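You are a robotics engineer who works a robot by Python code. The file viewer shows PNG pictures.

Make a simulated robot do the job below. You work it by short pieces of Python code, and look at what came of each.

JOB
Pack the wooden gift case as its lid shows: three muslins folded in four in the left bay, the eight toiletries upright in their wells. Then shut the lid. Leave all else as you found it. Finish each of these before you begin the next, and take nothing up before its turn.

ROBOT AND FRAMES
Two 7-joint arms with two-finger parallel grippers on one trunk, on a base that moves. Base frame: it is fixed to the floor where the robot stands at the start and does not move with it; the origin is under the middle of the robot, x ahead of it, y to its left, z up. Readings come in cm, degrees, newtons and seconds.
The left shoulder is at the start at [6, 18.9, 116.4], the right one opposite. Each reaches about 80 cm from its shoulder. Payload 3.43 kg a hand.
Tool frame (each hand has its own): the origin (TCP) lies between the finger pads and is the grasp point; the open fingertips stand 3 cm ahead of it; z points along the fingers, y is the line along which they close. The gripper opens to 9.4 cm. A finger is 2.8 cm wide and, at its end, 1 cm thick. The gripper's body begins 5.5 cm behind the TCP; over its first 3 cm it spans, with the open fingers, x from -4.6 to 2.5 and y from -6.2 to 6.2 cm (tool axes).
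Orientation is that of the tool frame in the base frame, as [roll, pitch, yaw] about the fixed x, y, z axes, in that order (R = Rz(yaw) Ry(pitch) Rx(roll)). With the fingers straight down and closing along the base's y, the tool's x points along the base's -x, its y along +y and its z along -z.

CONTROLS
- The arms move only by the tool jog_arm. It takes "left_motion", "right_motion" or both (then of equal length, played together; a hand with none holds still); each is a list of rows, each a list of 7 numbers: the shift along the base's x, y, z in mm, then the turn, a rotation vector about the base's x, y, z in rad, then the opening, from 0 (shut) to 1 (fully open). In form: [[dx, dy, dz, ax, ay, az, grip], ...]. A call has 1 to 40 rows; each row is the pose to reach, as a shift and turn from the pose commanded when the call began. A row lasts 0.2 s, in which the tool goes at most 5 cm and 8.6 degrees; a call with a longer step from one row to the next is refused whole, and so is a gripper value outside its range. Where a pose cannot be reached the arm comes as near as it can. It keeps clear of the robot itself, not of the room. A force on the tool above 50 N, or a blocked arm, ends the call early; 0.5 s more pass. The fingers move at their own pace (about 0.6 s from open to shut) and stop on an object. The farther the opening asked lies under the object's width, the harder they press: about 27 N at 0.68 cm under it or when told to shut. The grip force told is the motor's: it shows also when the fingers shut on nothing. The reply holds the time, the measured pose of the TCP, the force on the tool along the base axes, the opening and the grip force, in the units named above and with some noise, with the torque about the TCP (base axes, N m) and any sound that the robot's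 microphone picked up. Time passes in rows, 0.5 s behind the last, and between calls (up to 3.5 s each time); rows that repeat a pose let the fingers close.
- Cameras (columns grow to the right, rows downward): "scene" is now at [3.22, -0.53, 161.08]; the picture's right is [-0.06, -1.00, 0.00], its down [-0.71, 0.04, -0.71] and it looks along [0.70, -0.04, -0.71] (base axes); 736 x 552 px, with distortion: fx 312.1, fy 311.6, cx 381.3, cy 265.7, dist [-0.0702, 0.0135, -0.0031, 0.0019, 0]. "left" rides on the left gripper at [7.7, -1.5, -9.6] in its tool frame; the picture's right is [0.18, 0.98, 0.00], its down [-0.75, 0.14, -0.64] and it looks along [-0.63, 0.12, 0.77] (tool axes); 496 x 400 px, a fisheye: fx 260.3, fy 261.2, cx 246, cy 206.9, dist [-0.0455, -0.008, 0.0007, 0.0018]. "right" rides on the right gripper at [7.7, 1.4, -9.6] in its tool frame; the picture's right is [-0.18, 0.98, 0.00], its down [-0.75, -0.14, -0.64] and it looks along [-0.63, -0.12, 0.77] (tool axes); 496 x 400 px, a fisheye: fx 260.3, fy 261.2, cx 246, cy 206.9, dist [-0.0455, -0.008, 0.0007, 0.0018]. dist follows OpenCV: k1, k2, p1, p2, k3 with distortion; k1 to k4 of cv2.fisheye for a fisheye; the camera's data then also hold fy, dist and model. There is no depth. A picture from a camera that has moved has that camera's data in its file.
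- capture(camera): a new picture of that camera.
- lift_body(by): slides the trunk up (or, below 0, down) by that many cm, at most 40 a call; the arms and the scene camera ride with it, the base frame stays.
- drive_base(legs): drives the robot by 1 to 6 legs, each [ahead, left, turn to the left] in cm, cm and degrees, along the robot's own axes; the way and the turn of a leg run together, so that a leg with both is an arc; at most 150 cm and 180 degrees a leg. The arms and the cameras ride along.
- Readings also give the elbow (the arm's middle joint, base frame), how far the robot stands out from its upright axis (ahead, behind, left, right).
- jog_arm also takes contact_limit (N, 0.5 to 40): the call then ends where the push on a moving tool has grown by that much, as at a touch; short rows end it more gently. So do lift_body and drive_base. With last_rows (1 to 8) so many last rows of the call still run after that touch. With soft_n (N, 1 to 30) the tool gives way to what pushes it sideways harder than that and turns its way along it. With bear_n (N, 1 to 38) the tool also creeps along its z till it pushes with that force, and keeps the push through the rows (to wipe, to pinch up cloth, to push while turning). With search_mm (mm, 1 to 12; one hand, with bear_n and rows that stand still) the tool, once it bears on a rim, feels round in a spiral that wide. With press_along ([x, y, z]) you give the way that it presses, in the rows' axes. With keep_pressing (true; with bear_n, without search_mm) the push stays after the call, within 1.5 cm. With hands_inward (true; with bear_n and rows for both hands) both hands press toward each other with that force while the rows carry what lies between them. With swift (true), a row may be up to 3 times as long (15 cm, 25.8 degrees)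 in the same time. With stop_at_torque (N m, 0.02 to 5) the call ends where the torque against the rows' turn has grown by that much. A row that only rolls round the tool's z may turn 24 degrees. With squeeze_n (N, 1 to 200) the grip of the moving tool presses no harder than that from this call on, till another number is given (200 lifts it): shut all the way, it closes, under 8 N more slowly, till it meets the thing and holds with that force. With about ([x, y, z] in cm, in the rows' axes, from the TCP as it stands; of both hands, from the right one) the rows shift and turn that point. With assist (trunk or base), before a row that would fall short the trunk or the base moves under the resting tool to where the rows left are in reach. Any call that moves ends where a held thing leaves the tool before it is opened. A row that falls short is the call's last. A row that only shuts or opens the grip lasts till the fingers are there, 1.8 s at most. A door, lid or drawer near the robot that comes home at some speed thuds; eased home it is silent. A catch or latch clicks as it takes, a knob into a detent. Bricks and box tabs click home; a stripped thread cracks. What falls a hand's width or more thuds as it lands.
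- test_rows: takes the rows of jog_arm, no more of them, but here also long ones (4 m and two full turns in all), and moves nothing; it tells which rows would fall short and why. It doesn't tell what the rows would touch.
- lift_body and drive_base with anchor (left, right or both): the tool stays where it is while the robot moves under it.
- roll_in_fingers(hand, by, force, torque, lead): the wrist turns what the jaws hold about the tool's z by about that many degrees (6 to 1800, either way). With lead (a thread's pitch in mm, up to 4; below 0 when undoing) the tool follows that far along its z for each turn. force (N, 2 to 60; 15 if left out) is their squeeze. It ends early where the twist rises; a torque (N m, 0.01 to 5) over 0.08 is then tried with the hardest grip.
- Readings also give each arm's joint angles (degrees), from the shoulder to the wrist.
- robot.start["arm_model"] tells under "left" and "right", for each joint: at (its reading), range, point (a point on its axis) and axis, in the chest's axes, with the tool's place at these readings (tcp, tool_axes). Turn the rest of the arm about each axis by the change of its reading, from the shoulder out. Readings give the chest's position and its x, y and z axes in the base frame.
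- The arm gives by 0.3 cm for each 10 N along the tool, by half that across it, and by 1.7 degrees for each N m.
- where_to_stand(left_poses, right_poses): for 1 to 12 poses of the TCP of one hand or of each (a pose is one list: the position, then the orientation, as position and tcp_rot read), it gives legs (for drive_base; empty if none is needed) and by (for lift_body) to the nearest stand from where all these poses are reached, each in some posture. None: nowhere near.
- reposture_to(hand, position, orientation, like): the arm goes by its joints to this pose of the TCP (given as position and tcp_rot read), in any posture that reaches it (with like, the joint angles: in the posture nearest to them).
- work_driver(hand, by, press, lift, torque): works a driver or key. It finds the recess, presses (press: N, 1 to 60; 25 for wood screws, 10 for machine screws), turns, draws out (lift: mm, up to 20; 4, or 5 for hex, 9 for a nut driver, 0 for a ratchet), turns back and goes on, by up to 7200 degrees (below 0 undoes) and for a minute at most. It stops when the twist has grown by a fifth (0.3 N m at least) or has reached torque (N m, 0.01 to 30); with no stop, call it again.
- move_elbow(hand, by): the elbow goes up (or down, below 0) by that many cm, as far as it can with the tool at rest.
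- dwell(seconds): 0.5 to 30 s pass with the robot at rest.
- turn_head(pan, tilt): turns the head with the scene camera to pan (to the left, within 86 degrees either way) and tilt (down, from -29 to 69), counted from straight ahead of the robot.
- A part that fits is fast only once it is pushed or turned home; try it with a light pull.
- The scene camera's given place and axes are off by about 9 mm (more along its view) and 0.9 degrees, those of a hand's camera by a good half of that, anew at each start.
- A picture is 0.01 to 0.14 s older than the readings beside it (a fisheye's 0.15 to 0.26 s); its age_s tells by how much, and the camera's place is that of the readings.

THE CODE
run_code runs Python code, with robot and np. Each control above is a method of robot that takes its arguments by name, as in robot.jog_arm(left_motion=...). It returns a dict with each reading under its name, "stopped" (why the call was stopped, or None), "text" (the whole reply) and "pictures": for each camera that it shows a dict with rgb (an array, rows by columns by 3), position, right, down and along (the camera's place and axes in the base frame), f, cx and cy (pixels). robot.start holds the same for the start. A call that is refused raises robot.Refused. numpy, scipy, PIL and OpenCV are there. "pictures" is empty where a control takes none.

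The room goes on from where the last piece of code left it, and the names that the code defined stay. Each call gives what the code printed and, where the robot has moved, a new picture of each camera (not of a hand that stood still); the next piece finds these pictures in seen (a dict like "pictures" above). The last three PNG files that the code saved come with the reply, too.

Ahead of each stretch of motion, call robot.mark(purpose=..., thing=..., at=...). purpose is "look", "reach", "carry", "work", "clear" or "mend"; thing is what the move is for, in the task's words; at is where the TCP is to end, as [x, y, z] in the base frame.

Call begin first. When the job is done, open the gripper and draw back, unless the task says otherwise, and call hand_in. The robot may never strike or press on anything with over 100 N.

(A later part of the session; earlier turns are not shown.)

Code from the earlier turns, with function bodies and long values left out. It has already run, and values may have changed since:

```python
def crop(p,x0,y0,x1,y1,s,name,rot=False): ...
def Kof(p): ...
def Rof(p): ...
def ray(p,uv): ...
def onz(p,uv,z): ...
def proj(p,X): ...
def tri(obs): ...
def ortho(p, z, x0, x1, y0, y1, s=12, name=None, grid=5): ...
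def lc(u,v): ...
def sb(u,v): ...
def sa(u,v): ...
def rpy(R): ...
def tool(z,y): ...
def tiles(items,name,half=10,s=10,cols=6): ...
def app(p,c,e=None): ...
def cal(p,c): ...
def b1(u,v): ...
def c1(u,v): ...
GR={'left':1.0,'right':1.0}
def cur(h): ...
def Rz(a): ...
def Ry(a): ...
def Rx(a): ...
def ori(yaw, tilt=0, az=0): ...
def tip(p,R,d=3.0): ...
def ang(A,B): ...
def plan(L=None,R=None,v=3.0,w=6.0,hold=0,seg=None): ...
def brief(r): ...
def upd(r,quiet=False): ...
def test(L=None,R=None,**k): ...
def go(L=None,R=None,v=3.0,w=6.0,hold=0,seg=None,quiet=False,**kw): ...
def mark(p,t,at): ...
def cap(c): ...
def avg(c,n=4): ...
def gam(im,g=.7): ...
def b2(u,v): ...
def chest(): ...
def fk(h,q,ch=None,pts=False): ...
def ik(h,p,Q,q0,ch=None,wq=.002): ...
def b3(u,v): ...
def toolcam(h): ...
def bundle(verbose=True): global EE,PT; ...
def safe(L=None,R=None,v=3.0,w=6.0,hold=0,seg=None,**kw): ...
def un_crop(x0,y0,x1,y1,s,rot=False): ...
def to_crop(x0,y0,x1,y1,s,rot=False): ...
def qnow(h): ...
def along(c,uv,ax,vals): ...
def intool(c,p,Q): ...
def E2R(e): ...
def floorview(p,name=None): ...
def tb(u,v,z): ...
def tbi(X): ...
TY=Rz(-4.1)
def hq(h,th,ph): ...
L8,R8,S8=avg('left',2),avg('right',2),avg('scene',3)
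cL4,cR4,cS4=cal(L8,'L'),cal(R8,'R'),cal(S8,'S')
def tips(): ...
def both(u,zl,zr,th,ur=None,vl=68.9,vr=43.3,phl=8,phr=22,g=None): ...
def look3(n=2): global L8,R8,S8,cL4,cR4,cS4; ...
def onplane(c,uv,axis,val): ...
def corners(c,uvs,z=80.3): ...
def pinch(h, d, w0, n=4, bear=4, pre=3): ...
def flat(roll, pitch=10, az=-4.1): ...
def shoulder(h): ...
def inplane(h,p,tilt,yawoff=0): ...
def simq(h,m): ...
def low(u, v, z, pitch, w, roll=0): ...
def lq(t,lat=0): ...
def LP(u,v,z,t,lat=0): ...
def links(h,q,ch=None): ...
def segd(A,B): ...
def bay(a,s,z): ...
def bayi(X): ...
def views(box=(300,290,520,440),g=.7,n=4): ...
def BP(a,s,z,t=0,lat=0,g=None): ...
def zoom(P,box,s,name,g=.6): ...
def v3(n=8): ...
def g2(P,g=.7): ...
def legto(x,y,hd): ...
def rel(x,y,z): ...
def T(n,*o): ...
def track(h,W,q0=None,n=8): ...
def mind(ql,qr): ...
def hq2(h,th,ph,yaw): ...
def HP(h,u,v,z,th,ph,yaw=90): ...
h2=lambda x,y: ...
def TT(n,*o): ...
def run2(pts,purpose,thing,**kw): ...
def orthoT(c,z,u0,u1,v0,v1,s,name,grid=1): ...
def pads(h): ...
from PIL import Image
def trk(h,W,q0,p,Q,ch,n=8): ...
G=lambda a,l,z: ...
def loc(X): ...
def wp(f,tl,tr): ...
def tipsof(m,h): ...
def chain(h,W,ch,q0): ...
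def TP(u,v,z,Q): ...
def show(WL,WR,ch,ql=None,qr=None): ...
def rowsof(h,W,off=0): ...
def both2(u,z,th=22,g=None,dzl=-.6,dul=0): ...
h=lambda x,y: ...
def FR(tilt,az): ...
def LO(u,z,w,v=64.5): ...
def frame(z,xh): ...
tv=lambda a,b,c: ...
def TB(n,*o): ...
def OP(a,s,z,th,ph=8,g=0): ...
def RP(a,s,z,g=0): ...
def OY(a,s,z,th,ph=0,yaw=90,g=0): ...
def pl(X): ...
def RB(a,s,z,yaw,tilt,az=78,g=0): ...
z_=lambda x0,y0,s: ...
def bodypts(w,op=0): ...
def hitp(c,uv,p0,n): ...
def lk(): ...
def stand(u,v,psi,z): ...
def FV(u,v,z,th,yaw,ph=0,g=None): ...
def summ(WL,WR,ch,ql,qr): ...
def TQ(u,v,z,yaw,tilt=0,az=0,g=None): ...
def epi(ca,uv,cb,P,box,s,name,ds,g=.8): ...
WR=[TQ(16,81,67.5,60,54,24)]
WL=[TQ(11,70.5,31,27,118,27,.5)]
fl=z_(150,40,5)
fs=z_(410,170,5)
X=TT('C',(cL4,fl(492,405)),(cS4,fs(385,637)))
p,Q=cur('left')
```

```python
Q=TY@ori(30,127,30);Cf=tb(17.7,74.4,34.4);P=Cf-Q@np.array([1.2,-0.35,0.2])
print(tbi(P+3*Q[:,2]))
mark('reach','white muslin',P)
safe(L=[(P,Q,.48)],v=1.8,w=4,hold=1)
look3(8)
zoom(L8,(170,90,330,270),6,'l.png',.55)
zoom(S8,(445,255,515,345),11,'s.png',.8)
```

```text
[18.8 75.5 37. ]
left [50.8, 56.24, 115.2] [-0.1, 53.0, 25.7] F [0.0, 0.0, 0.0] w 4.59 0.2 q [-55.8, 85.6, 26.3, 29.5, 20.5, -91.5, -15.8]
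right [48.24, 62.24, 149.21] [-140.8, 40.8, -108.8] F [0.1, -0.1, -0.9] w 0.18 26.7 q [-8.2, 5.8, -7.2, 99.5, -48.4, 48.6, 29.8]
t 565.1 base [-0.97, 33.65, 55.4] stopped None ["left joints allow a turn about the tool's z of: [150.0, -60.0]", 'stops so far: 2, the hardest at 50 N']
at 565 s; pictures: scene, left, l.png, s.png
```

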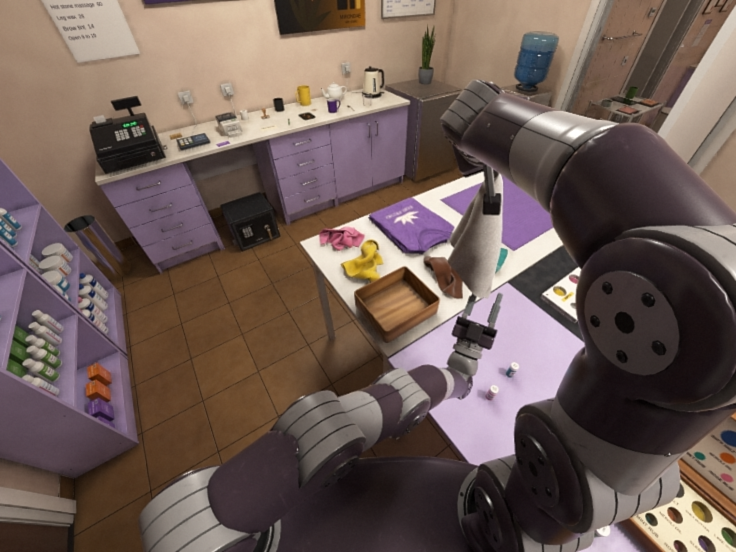

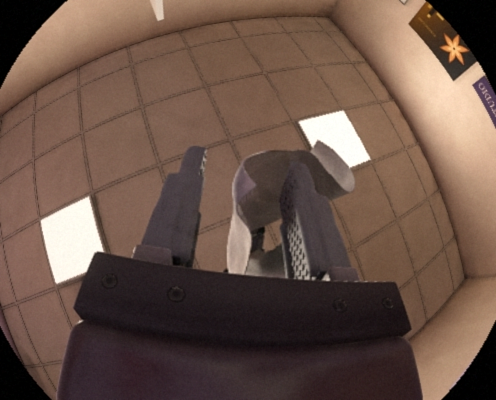

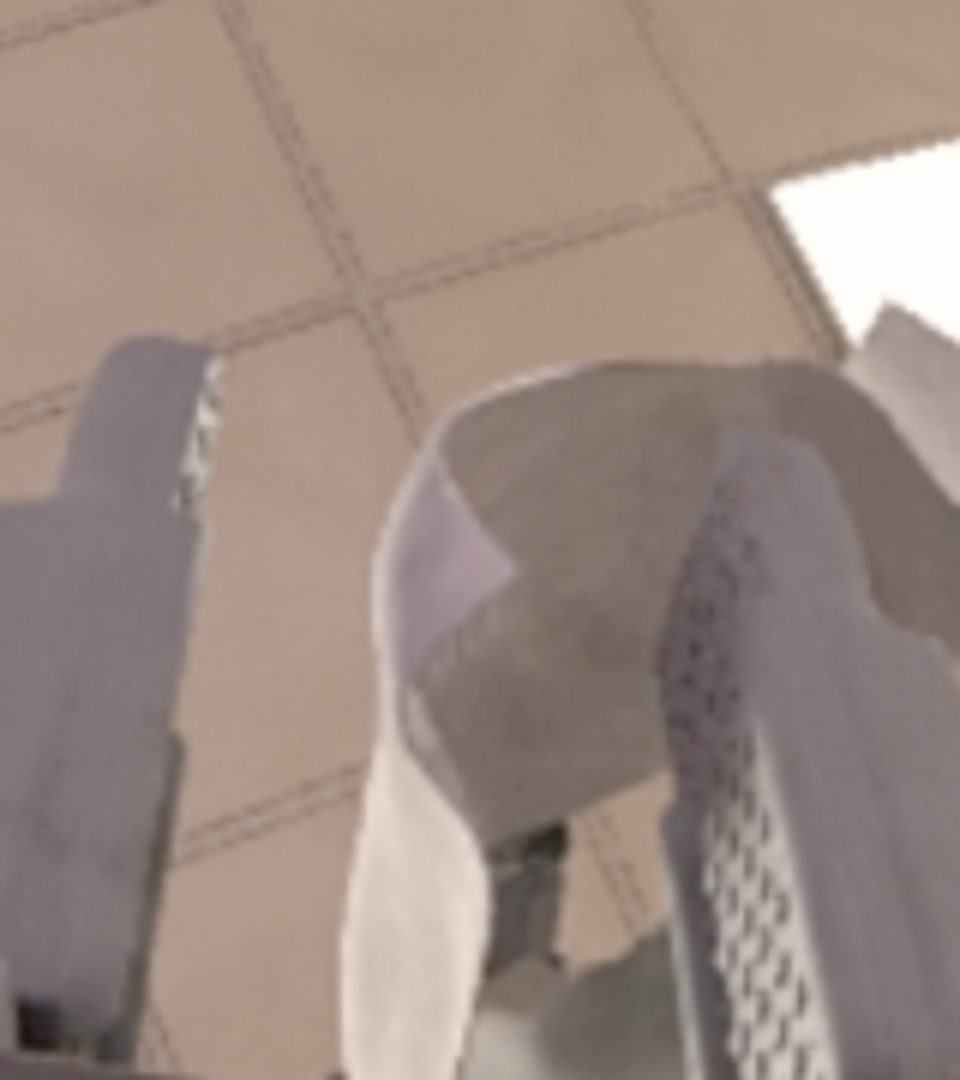

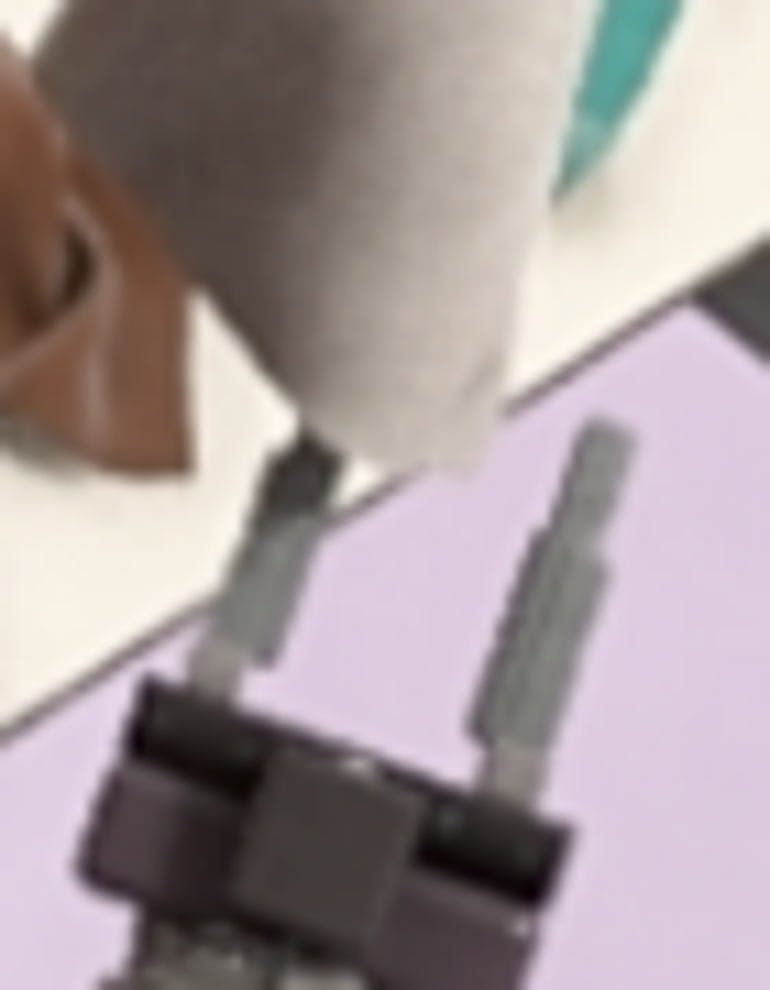

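```python
p,Q=cur('left');P=p+Q@np.array([-.2,0,.5])
mark('reach','white muslin',P)
d=((P-p)*10).round(2).tolist()
r=robot.jog_arm(left_motion=[d+[0,0,0,.48],d+[0,0,0,0]]);GR['left']=0;upd(r)
look3(6)
zoom(L8,(170,90,330,270),6,'l.png',.55)
zoom(S8,(445,255,515,345),11,'s.png',.8)
```

```text
left [51.08, 56.37, 115.69] [0.0, 53.2, 25.8] F [0.1, 0.4, -0.2] w 0.18 27.2 q [-55.7, 84.8, 26.4, 29.9, 20.5, -90.9, -15.9]
right [48.25, 62.26, 149.21] [-140.8, 40.8, -108.8] F [0.0, 0.1, -1.0] w 0.18 27.2 q [-8.2, 5.8, -7.2, 99.5, -48.4, 48.6, 29.8]
t 566.0 base [-0.96, 33.65, 55.4] stopped None ["left joints allow a turn about the tool's z of: [150.0, -90.0]", 'stops so far: 2, the hardest at 50 N']
at 567 s; pictures: scene, left, l.png, s.png
```

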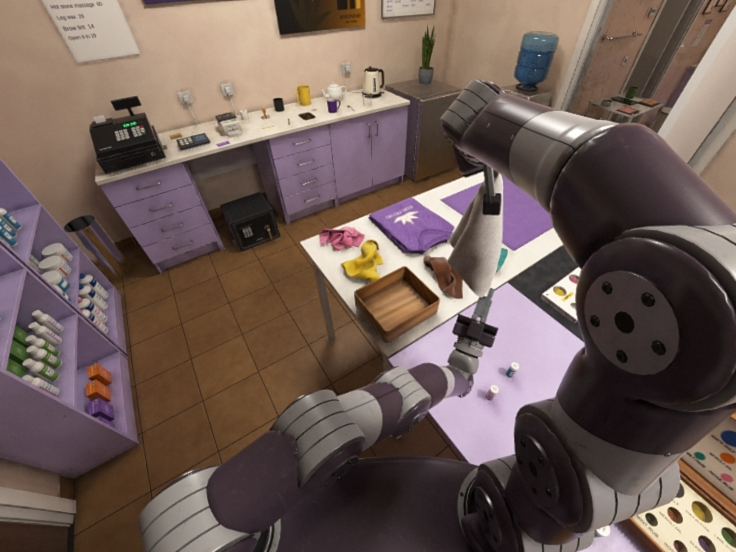

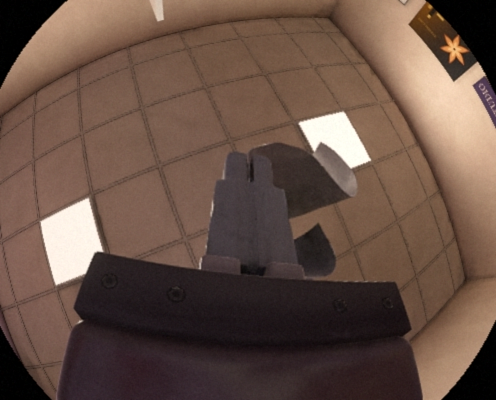

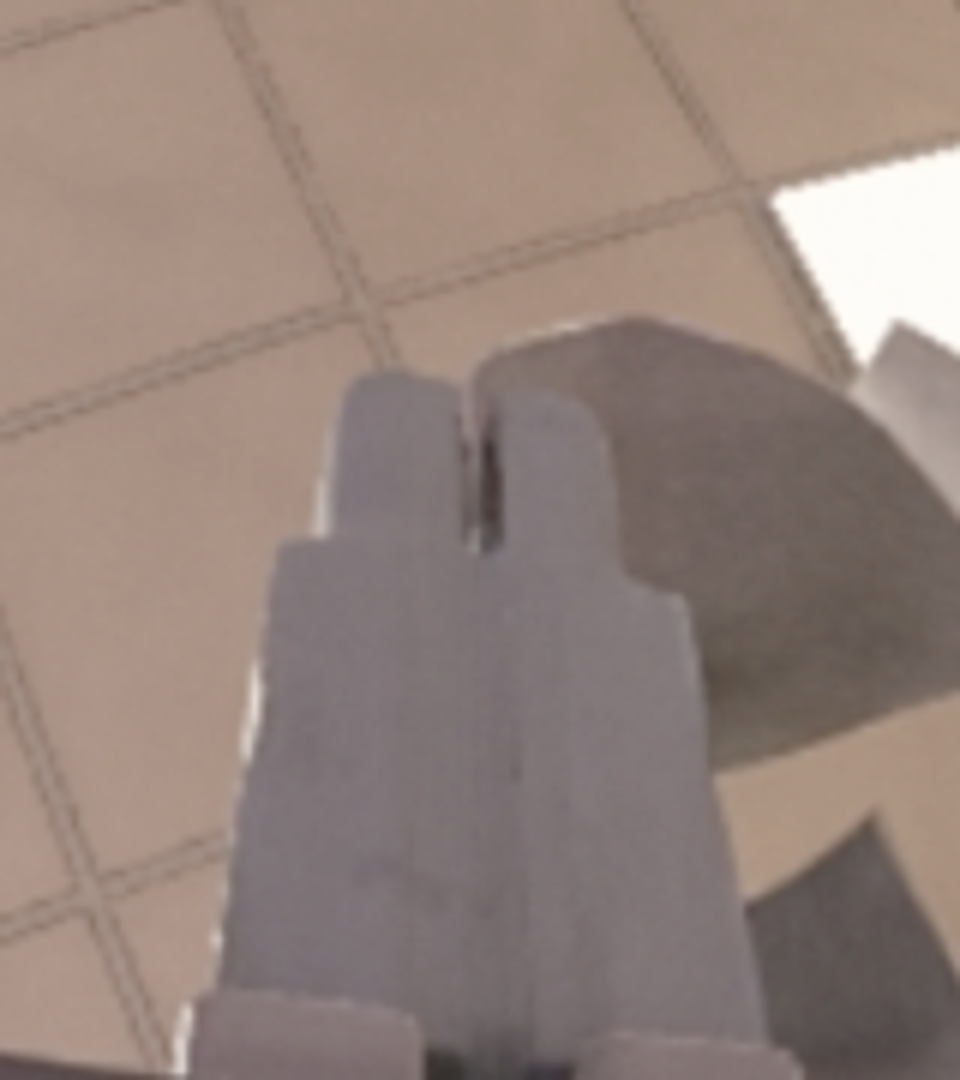

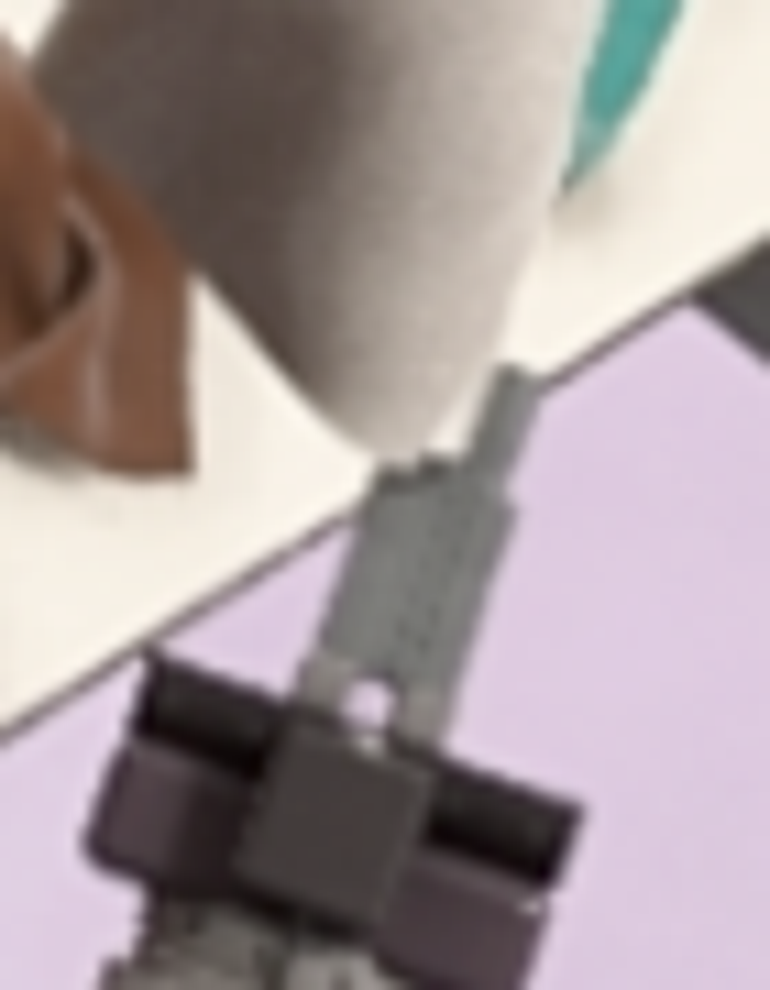

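```python
for az in (70,90,110):
    WL=[TQ(17,76,38,28,95,28),TQ(13,77,40,20,60,26),TQ(10,78,43,0,32,26),TQ(9,78,45,az-150,24,30),TQ(9,78,45,az-180,22,35),TQ(9,78,45,az-180,22,35)]
    a=np.radians(az)
    WR=[TQ(25,77,58,50,45,30),TQ(31,72,45,25,32,40),TQ(30,68,33,-10,25,50),TQ(24,63,27,-50,35,65),TQ(9-15*np.cos(a),78-15*np.sin(a),25,az-180,58,az),TQ(9-3*np.cos(a),78-3*np.sin(a),20,az-180,60,az)]
    print(az);show([w[:2] for w in WL],[w[:2] for w in WR],chest())
```

```text
70
   [-57  45  43  66  26 -71 -12] 0 [ 13  10  -2 103 -25  28  14] 0 19.9
   [-52  25  30  87  40 -25 -33] 0 [29 23  3 99 12 25 -5] 0 21.1
   [ -49   41  -12   95  157  -26 -172] 1.32 [ 35  31  10 100  34  19   4] 0 21.6
   [ -44   35  -12  116   75   -2 -172] 11.16 [ 47  14  46  98  93  27 -25] 0 27.4
   [ -48   48  -19   81  -11   50 -117] 0 [ 50 -18  91 110 120  55  -3] 2.86 25.7
   [ -48   48  -19   81  -11   50 -117] 0 [ 19   3  95  80 150  55   2] 2.6 19.5
90
   [-57  45  43  66  26 -71 -12] 0 [ 13  10  -2 103 -25  28  14] 0 19.9
   [-52  25  30  87  40 -25 -33] 0 [29 23  3 99 12 25 -5] 0 21.1
   [ -49   41  -12   95  157  -26 -172] 1.32 [ 35  31  10 100  34  19   4] 0 21.6
   [ -48   35  -12  114   98  -10 -172] 10.63 [ 47  14  46  98  93  27 -25] 0 25.2
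   [-48  48 -19  82 -11  50 -97] 12.18 [ 59  10  68 102  90  55   0] 1.48 26.8
   [-48  48 -19  82 -11  50 -97] 0 [ 33  10  95  65 111  55  11] 1.4 22.2
110
   [-57  45  43  66  26 -71 -12] 0 [ 13  10  -2 103 -25  28  14] 0 19.9
   [-52  25  30  87  40 -25 -33] 0 [29 23  3 99 12 25 -5] 0 21.1
   [ -49   41  -12   95  157  -26 -172] 1.32 [ 35  31  10 100  34  19   4] 0 21.6
   [ -52   36  -12  109  121  -19 -172] 9.36 [ 47  14  46  98  93  27 -25] 0 22.7
   [ -47   36  -12  116   87   -8 -172] 12.12 [ 56  62 -12 127  73  55   3] 2.12 27.4
   [ -47   36  -12  116   87   -8 -172] 12.12 [35 39 48 86 90 55  8] 2.35 23.1
at 567 s; pictures: none, as the robot has not moved
```

```python
for (hu,hv,hz) in ((-4,88,48),(-10,90,50)):
  for az in (80,100):
    WL=[TQ(16,78,38,20,95,20),TQ(10,81,41,16,62,16),TQ((hu+10)/2,(hv+81)/2,hz-3,10,25,20),TQ(hu,hv,hz,(az-180)/2,16,30),TQ(hu,hv,hz,az-180,16,35),TQ(hu,hv,hz,az-180,16,35)]
    a=np.radians(az)
    WR=[TQ(25,78,58,50,45,30),TQ(27,75,46,25,30,42),TQ(20,72,38,-10,20,60),TQ(10,72,32,-50,30,80),TQ(hu-14*np.cos(a),hv-14*np.sin(a),hz-19,az-180,55,az),TQ(hu-3*np.cos(a),hv-3*np.sin(a),hz-24,az-180,58,az)]
    print(hu,hv,hz,az);show([w[:2] for w in WL],[w[:2] for w in WR],chest())
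```

```text
-4 88 48 80
   [-49  42  44  70  10 -72  -4] 0 [ 12  12  -4 102 -26  29  16] 0 23.7
   [-40  17  36  91  -7 -26   4] 0 [ 23  21   1 101   6  27   7] 0 23.9
   [ -32   34  -12   99 -164  -33  149] 2.86 [ 24  20   6 111  19  26  30] 0 24.7
   [ -23   29  -12  100 -164  -46   83] 5.07 [ 22  -2  43 113  84  20   8] 0 29.8
   [ -23   29  -12  100 -164  -45   32] 5.72 [ -6 -18  77 123 164  55   1] 1.52 29.3
   [ -23   29  -12  100 -164  -45   32] 5.72 [-10  -6  95  80 164  47   6] 1.97 25.8
-4 88 48 100
   [-49  42  44  70  10 -72  -4] 0 [ 12  12  -4 102 -26  29  16] 0 23.7
   [-40  17  36  91  -7 -26   4] 0 [ 23  21   1 101   6  27   7] 0 23.9
   [ -32   34  -12   99 -164  -33  149] 2.86 [ 24  20   6 111  19  26  30] 0 24.7
   [ -23   29  -12  100 -164  -46   93] 5.07 [ 22  -2  43 113  84  20   8] 0 29.8
   [ -23   29  -12  100 -164  -45   52] 5.72 [ 22  -4  69 113 116  54   3] 0 30.2
   [ -23   29  -12  100 -164  -45   52] 5.72 [  1  14  72  90 136  54   4] 0 24.6
-10 90 50 80
   [-49  42  44  70  10 -72  -4] 0 [ 12  12  -4 102 -26  29  16] 0 23.7
   [-40  17  36  91  -7 -26   4] 0 [ 23  21   1 101   6  27   7] 0 23.9
   [ -29   29  -12  103 -164  -35  147] 2.47 [ 24  20   6 111  19  26  30] 0 27.9
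   [ -16   22  -12  106 -164  -48   76] 4.27 [ 22  -2  43 113  84  20   8] 0 35.5
   [ -16   22  -12  107 -164  -47   26] 4.9 [-14 -18  71 127 164  55   6] 5.11 29.4
   [ -16   22  -12  107 -164  -47   26] 4.9 [-18 -12  95  80 164  40  11] 5.15 26.8
-10 90 50 100
   [-49  42  44  70  10 -72  -4] 0 [ 12  12  -4 102 -26  29  16] 0 23.7
   [-40  17  36  91  -7 -26   4] 0 [ 23  21   1 101   6  27   7] 0 23.9
   [ -29   29  -12  103 -164  -35  147] 2.47 [ 24  20   6 111  19  26  30] 0 27.9
   [ -16   22  -12  106 -164  -48   86] 4.27 [ 22  -2  43 113  84  20   8] 0 35.5
   [ -16   22  -12  107 -164  -47   46] 4.9 [  4 -17  73 119 133  51   5] 0 30.0
   [ -16   22  -12  107 -164  -47   46] 4.9 [-13   5  77  90 149  50   5] 0 25.4
at 567 s; pictures: none, as the robot has not moved
```

```python
def jpath(h,q0,q1,n,g=None):
    p0,Q0=fk(h,q0);out=[]
    for f in np.linspace(0,1,n+1)[1:]:
        p,Q=fk(h,q0+(q1-q0)*f);out.append((p,Q,g))
    return out
hu,hv,hz,az=-3,87,47,100
a=np.radians(az)
WL=[TQ(16,78,38,20,95,20),TQ(11,81,41,18,62,18)]
qa=chain('left',[w[:2] for w in WL],chest(),qnow('left'))[-1][0]
qb,e=ik('left',*TQ(hu,hv,hz,-50,18,30)[:2],np.array([-30,20,20,100,0,40,-40.]));print(qa,qb,e)
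WL+=jpath('left',qa,qb,4,0)
for w in WL: print(tbi(w[0]+3*w[1][:,2]),np.degrees(np.arccos(-w[1][2,2])).round())
WR=[TQ(25,78,58,50,45,30,0),TQ(28,77,45,25,30,42,0),TQ(26,74,43,10,25,50,.4),TQ(21,71,39,-15,20,62,.4),TQ(12,70,34,-50,30,82,.45),TQ(hu-15*np.cos(a),hv-15*np.sin(a),hz-18,az-180,53,az,.45)]
show([w[:2] for w in WL],[w[:2] for w in WR],chest())
m=plan(L=WL,R=WR,v=3,w=7);print(len(m['left_motion']),robot.test_rows(**m)['text'])
```

```text
[-42.  19.  35.  89.   1. -25.  -0.] [-30.  20.   9.  85.  -0.  48. -79.] 0.0
[16. 78. 38.] 95.0
[11. 81. 41.] 62.0
[ 9.  83.5 41.3] 51.0
[ 6.  85.4 42.3] 40.0
[ 1.9 86.7 44.2] 29.0
[-3.1 87.2 46.9] 18.0
   [-49  42  44  70  10 -72  -4] 0 [ 12  12  -4 102 -26  29  16] 0 23.7
   [-42  19  35  89   1 -25   0] 0 [22 26  0 97  4 28 10] 0 22.8
   [-39  19  30  87   1  -6 -20] 0 [ 25  24   0 102  13  30  15] 0 23.5
   [-36  20  21  88   1  11 -40] 0.01 [ 26  21   4 111  20  29  32] 0 23.7
   [-33  19  17  85   0  30 -59] 0 [ 28   6  27 121  76  23  11] 0 25.6
   [-30  18  13  83   0  48 -79] 0 [ 28   6  55 122 114  54  -4] 0 29.6
29 every row is in reach
at 568 s; pictures: scene
```

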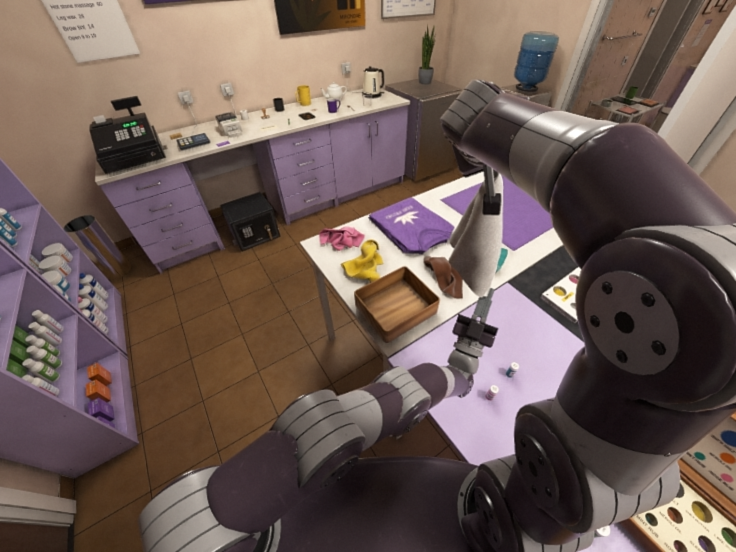

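```python
mark('carry','white muslin',WL[-1][0])
go(L=WL,R=WR,v=3,w=7,hold=3)
look3(6)
Image.fromarray(np.uint8(255*(R8['rgb']/255.)**.7)).resize((992,800),Image.BICUBIC).save('r.png')
zoom(S8,(330,220,480,400),6,'s.png',.8);zoom(L8,(100,0,400,260),3,'l.png',.8)
```

```text
left [31.12, 70.18, 129.7] [162.2, 3.4, 126.0] F [-0.1, -0.2, -0.5] w 0.18 26.6 q [-30.2, 7.7, 35.2, 66.3, -0.1, 52.6, -78.7]
right [33.74, 53.1, 110.8] [-179.5, -53.0, 95.4] F [-0.2, -0.4, -0.8] w 4.29 0.1 q [28.2, 10.7, 49.2, 125.7, 115.1, 55.3, -6.1]
t 575.1 base [-0.97, 33.65, 55.4] stopped None ["left joints allow a turn about the tool's z of: [90.0, -250.0]", "right joints allow a turn about the tool's z of: [170.0, -180.0]", 'stops so far: 2, the hardest at 50 N']
at 576 s; pictures: scene, right, left, r.png, s.png, l.png
```

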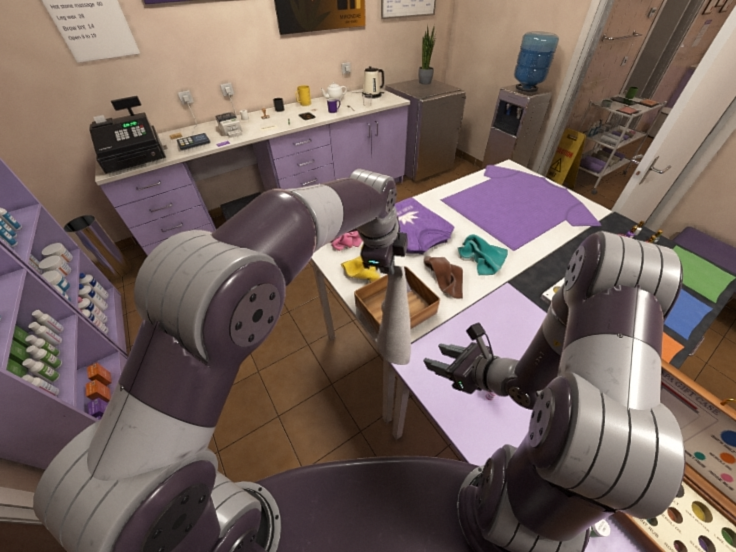

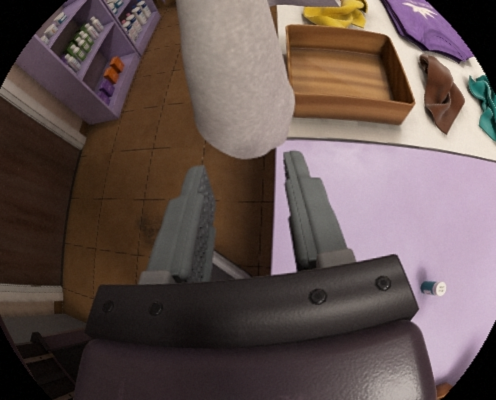

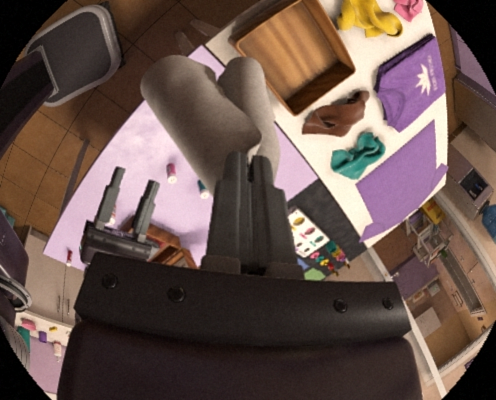

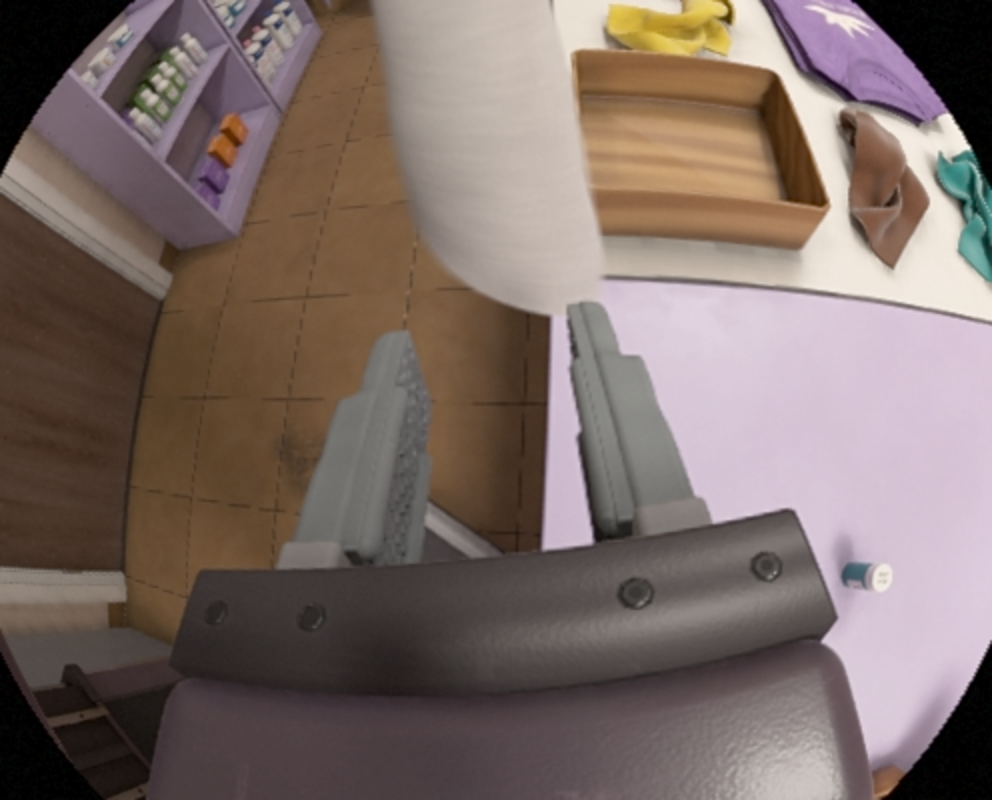

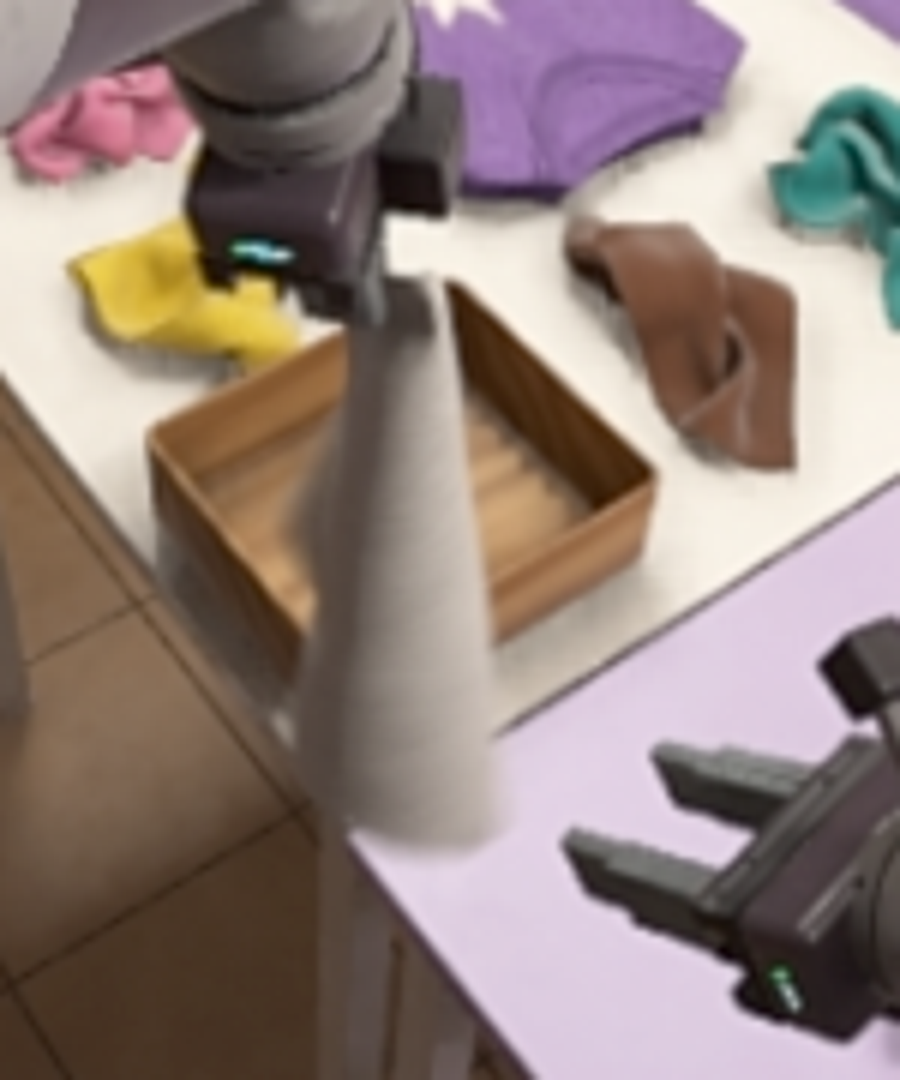

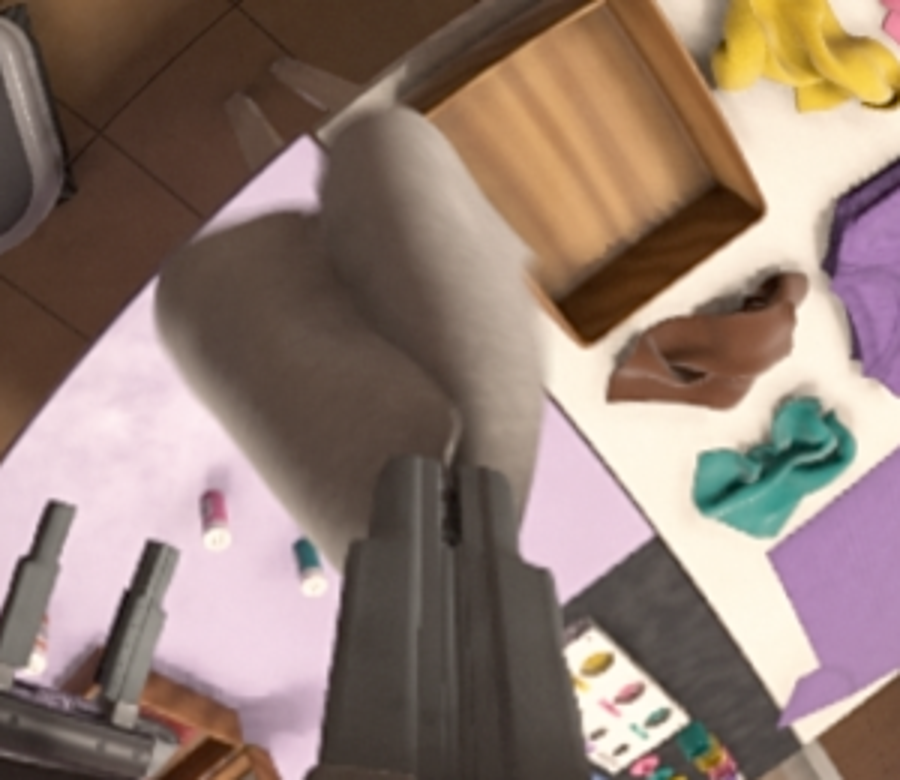

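```python
look3(6)
zoom(R8,(150,0,330,190),5,'r.png',.8)
zoom(S8,(360,250,440,380),8,'s.png',.8);zoom(L8,(130,35,310,200),6,'l.png',.7)
p,Q=cur('left');print((TY.T@Q).round(2),tbi(cL4['position']))
```

```text
[[-0.64  0.72  0.27]
 [ 0.76  0.63  0.15]
 [-0.06  0.31 -0.95]] [-12.4  90.2  57.9]
at 580 s; pictures: r.png, s.png, l.png
```

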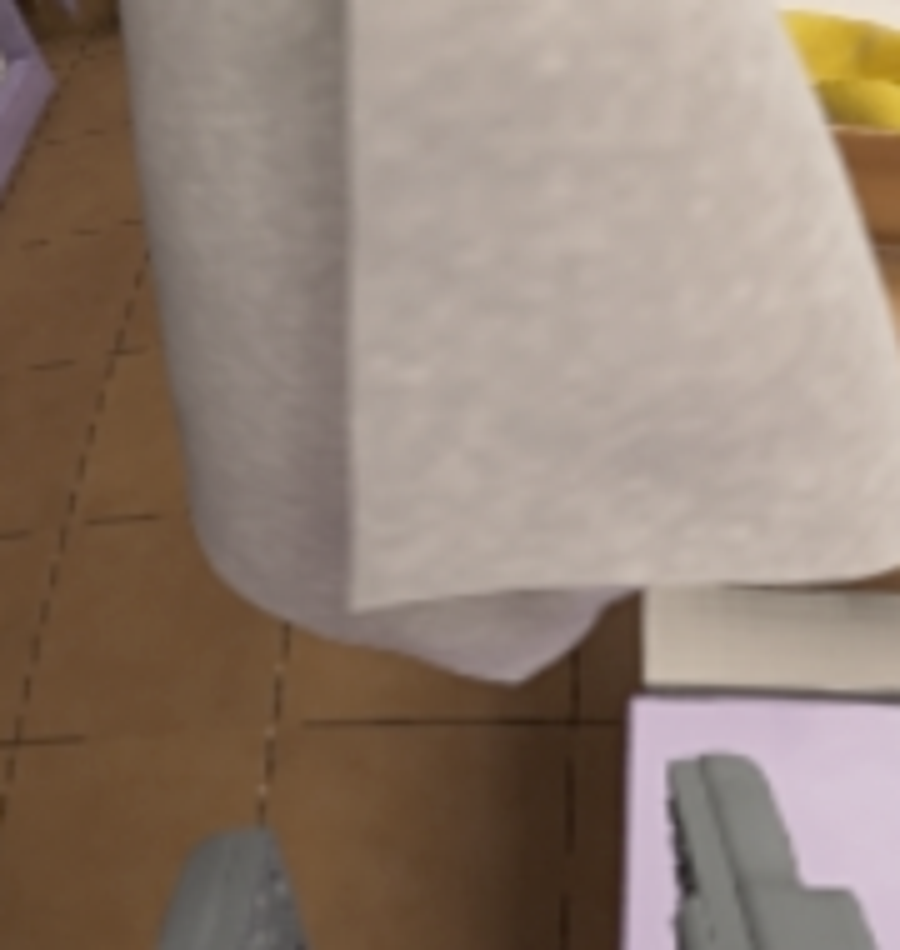

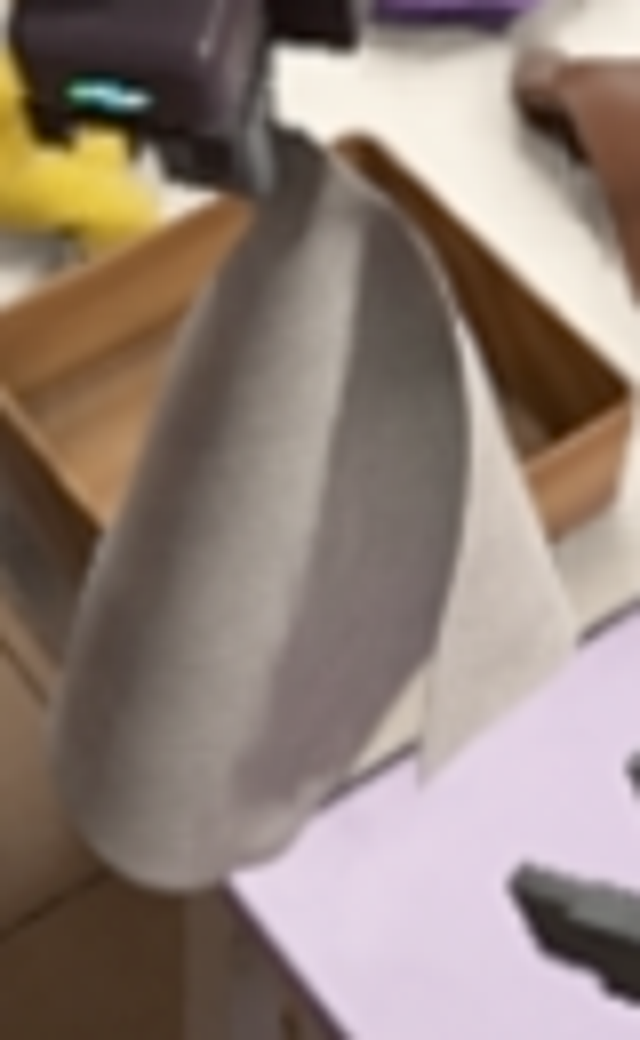

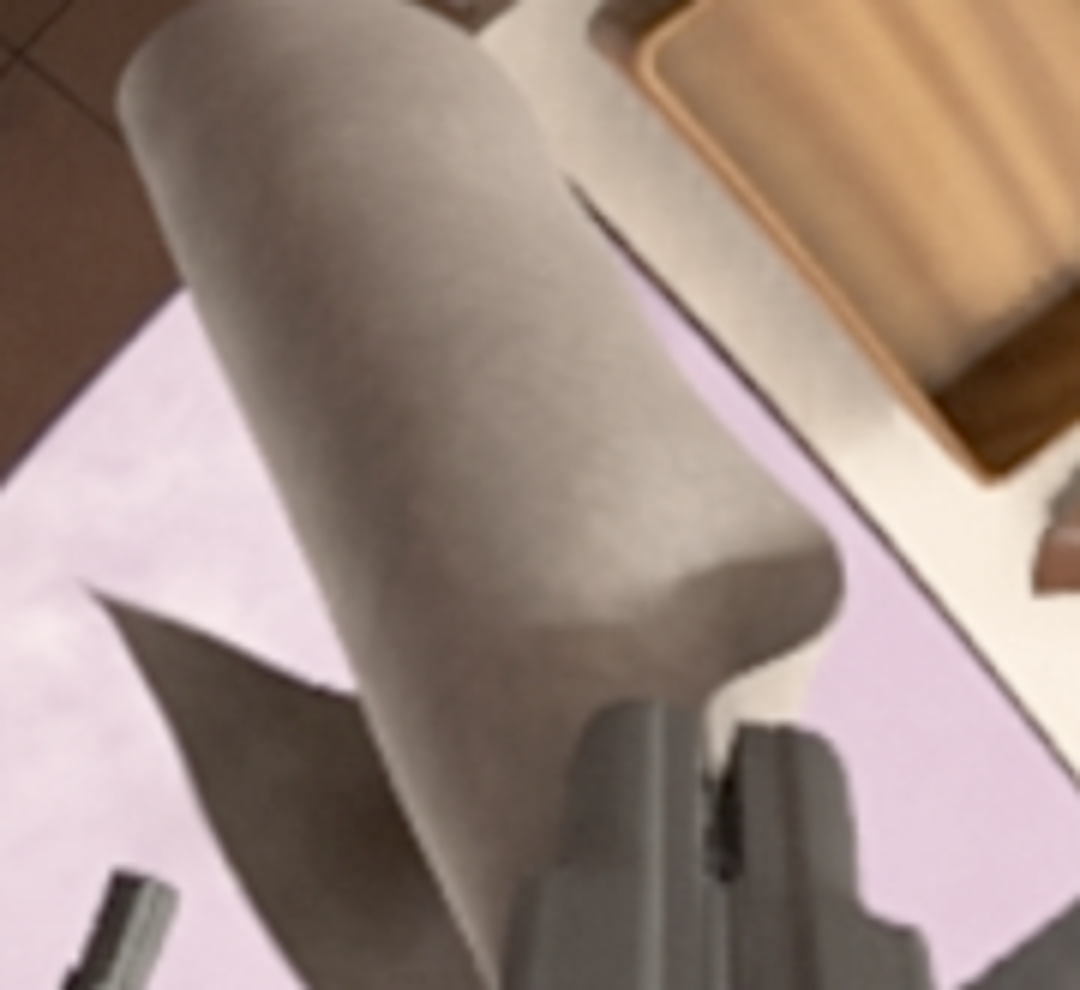

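```python
look3(6)
fr=z_(150,0,5);fs=z_(360,250,8);fl=z_(130,35,6)
zoom(R8,(170,0,370,190),5,'r.png',.8)
zoom(S8,(360,250,440,380),8,'s.png',.8);zoom(L8,(130,35,310,200),6,'l.png',.7)
B=TT('B',(cR4,fr(355,610)),(cS4,fs(420,790)),(cL4,fl(88,590)))
n=np.cross(ray(cS4,fs(420,790))[0],ray(cS4,fs(575,645))[0])
for q in ((480,590),(640,585),(800,580),(890,568)): print(tbi(hitp(cR4,fr(*q),np.array(cS4['position']),n)))
```

```text
B [-2.7 77.  27.3] 2.0
[-1.1 77.4 26.8]
[ 1.1 78.2 25.7]
[ 3.7 79.  24.7]
[ 5.2 79.2 24.9]
at 581 s; pictures: r.png, s.png, l.png
```

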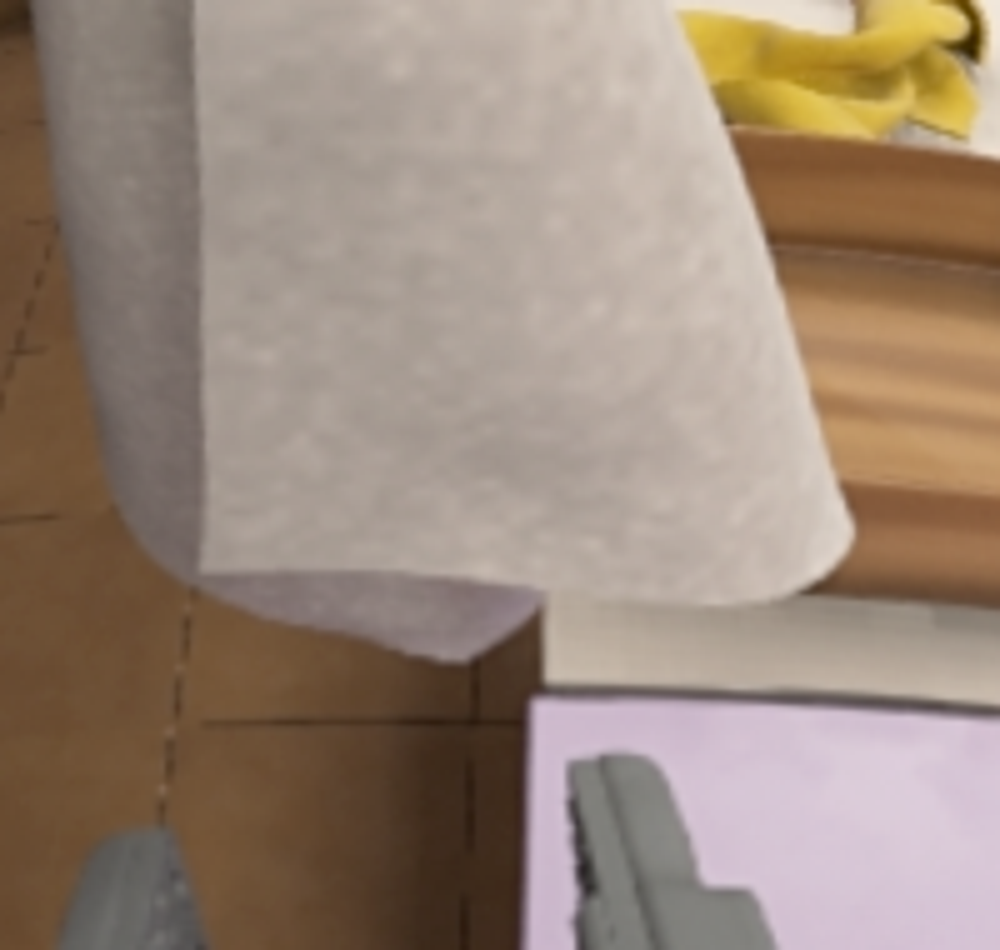

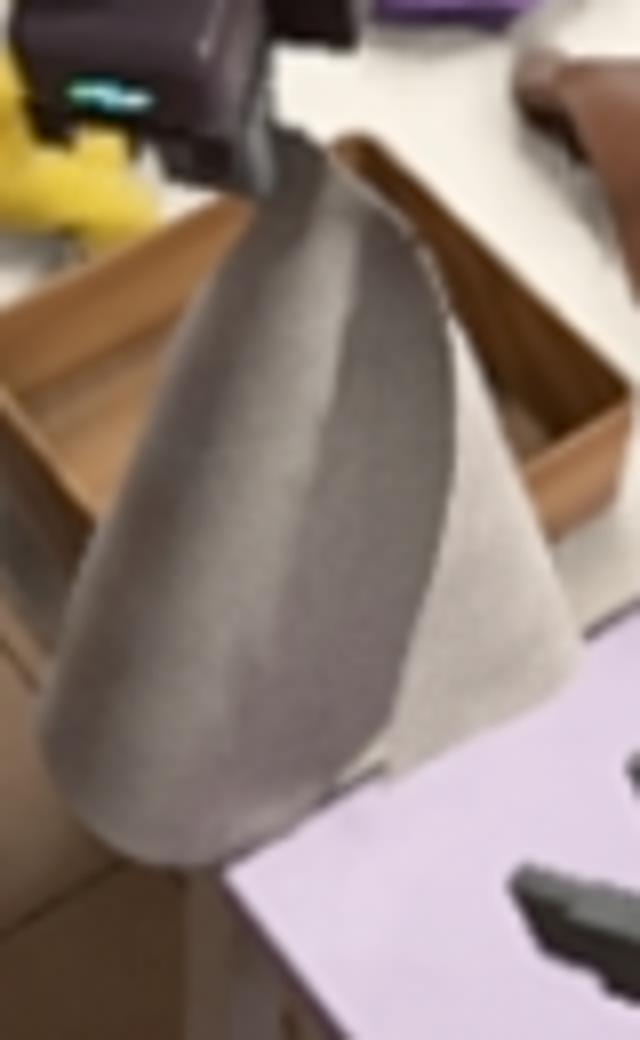

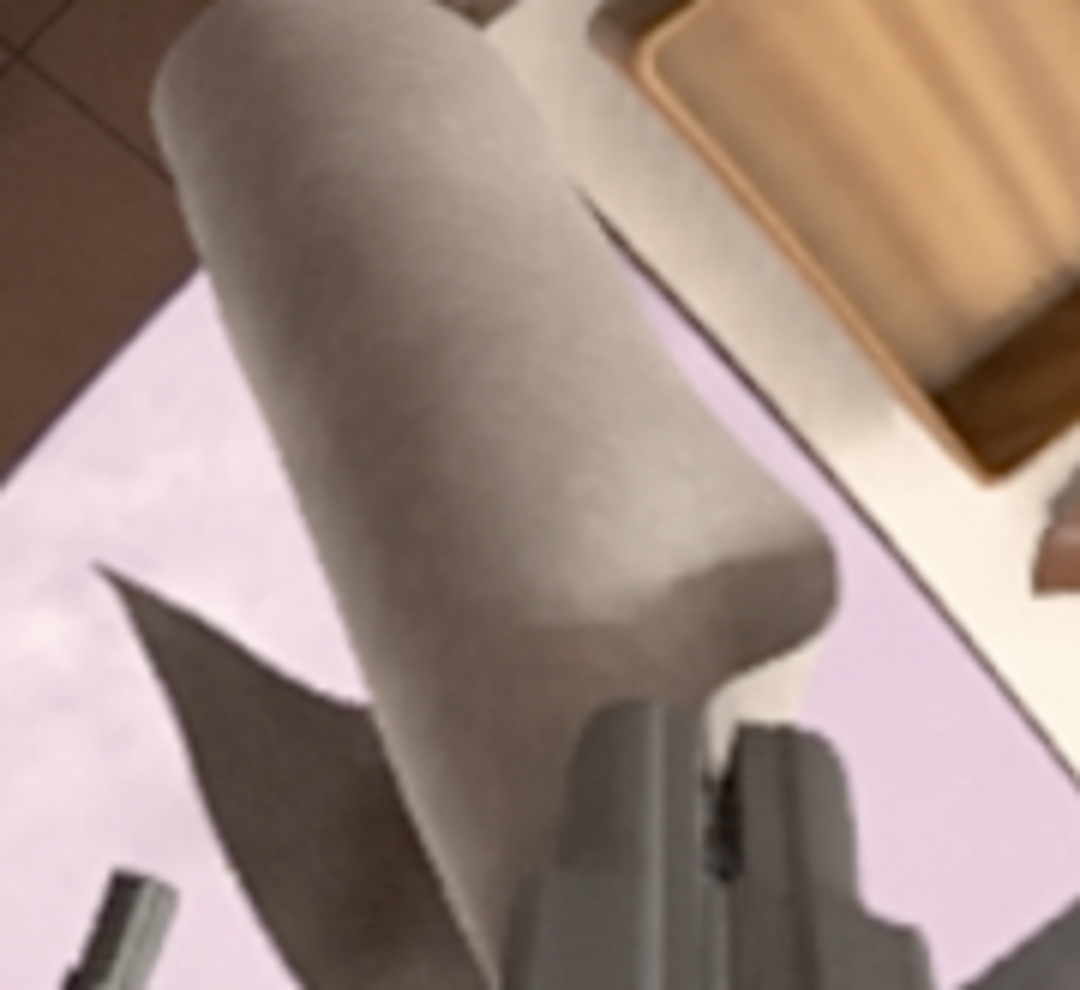

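```python
WL=[TQ(-5,88,47,12,21,45)]
WR=[TQ(4.5,72.5,31,-78,56,102,.45)]
show([w[:2] for w in WL],[w[:2] for w in WR],chest())
mark('reach','white muslin',WR[-1][0])
safe(L=WL,R=WR,v=2,w=4,hold=3)
```

```text
[-31   2  39  70  -8  49 -13] 0 [ 36  10  49 116  98  55   6] 0 31.0
left [29.31, 70.79, 129.8] [168.1, 17.5, -174.0] F [0.1, -0.3, -0.6] w 0.18 27.2 q [-31.1, 5.5, 31.0, 76.0, -8.0, 47.4, -12.3]
right [38.76, 52.94, 112.76] [179.8, -56.0, 98.0] F [-0.6, 0.3, -0.8] w 4.29 0.1 q [35.9, 7.4, 51.2, 114.6, 97.2, 54.9, 8.0]
t 585.6 base [-0.96, 33.65, 55.4] stopped None ["left joints allow a turn about the tool's z of: [160.0, -180.0]", "right joints allow a turn about the tool's z of: [160.0, -190.0]", 'stops so far: 2, the hardest at 50 N']
at 586 s; pictures: scene, right, left
```

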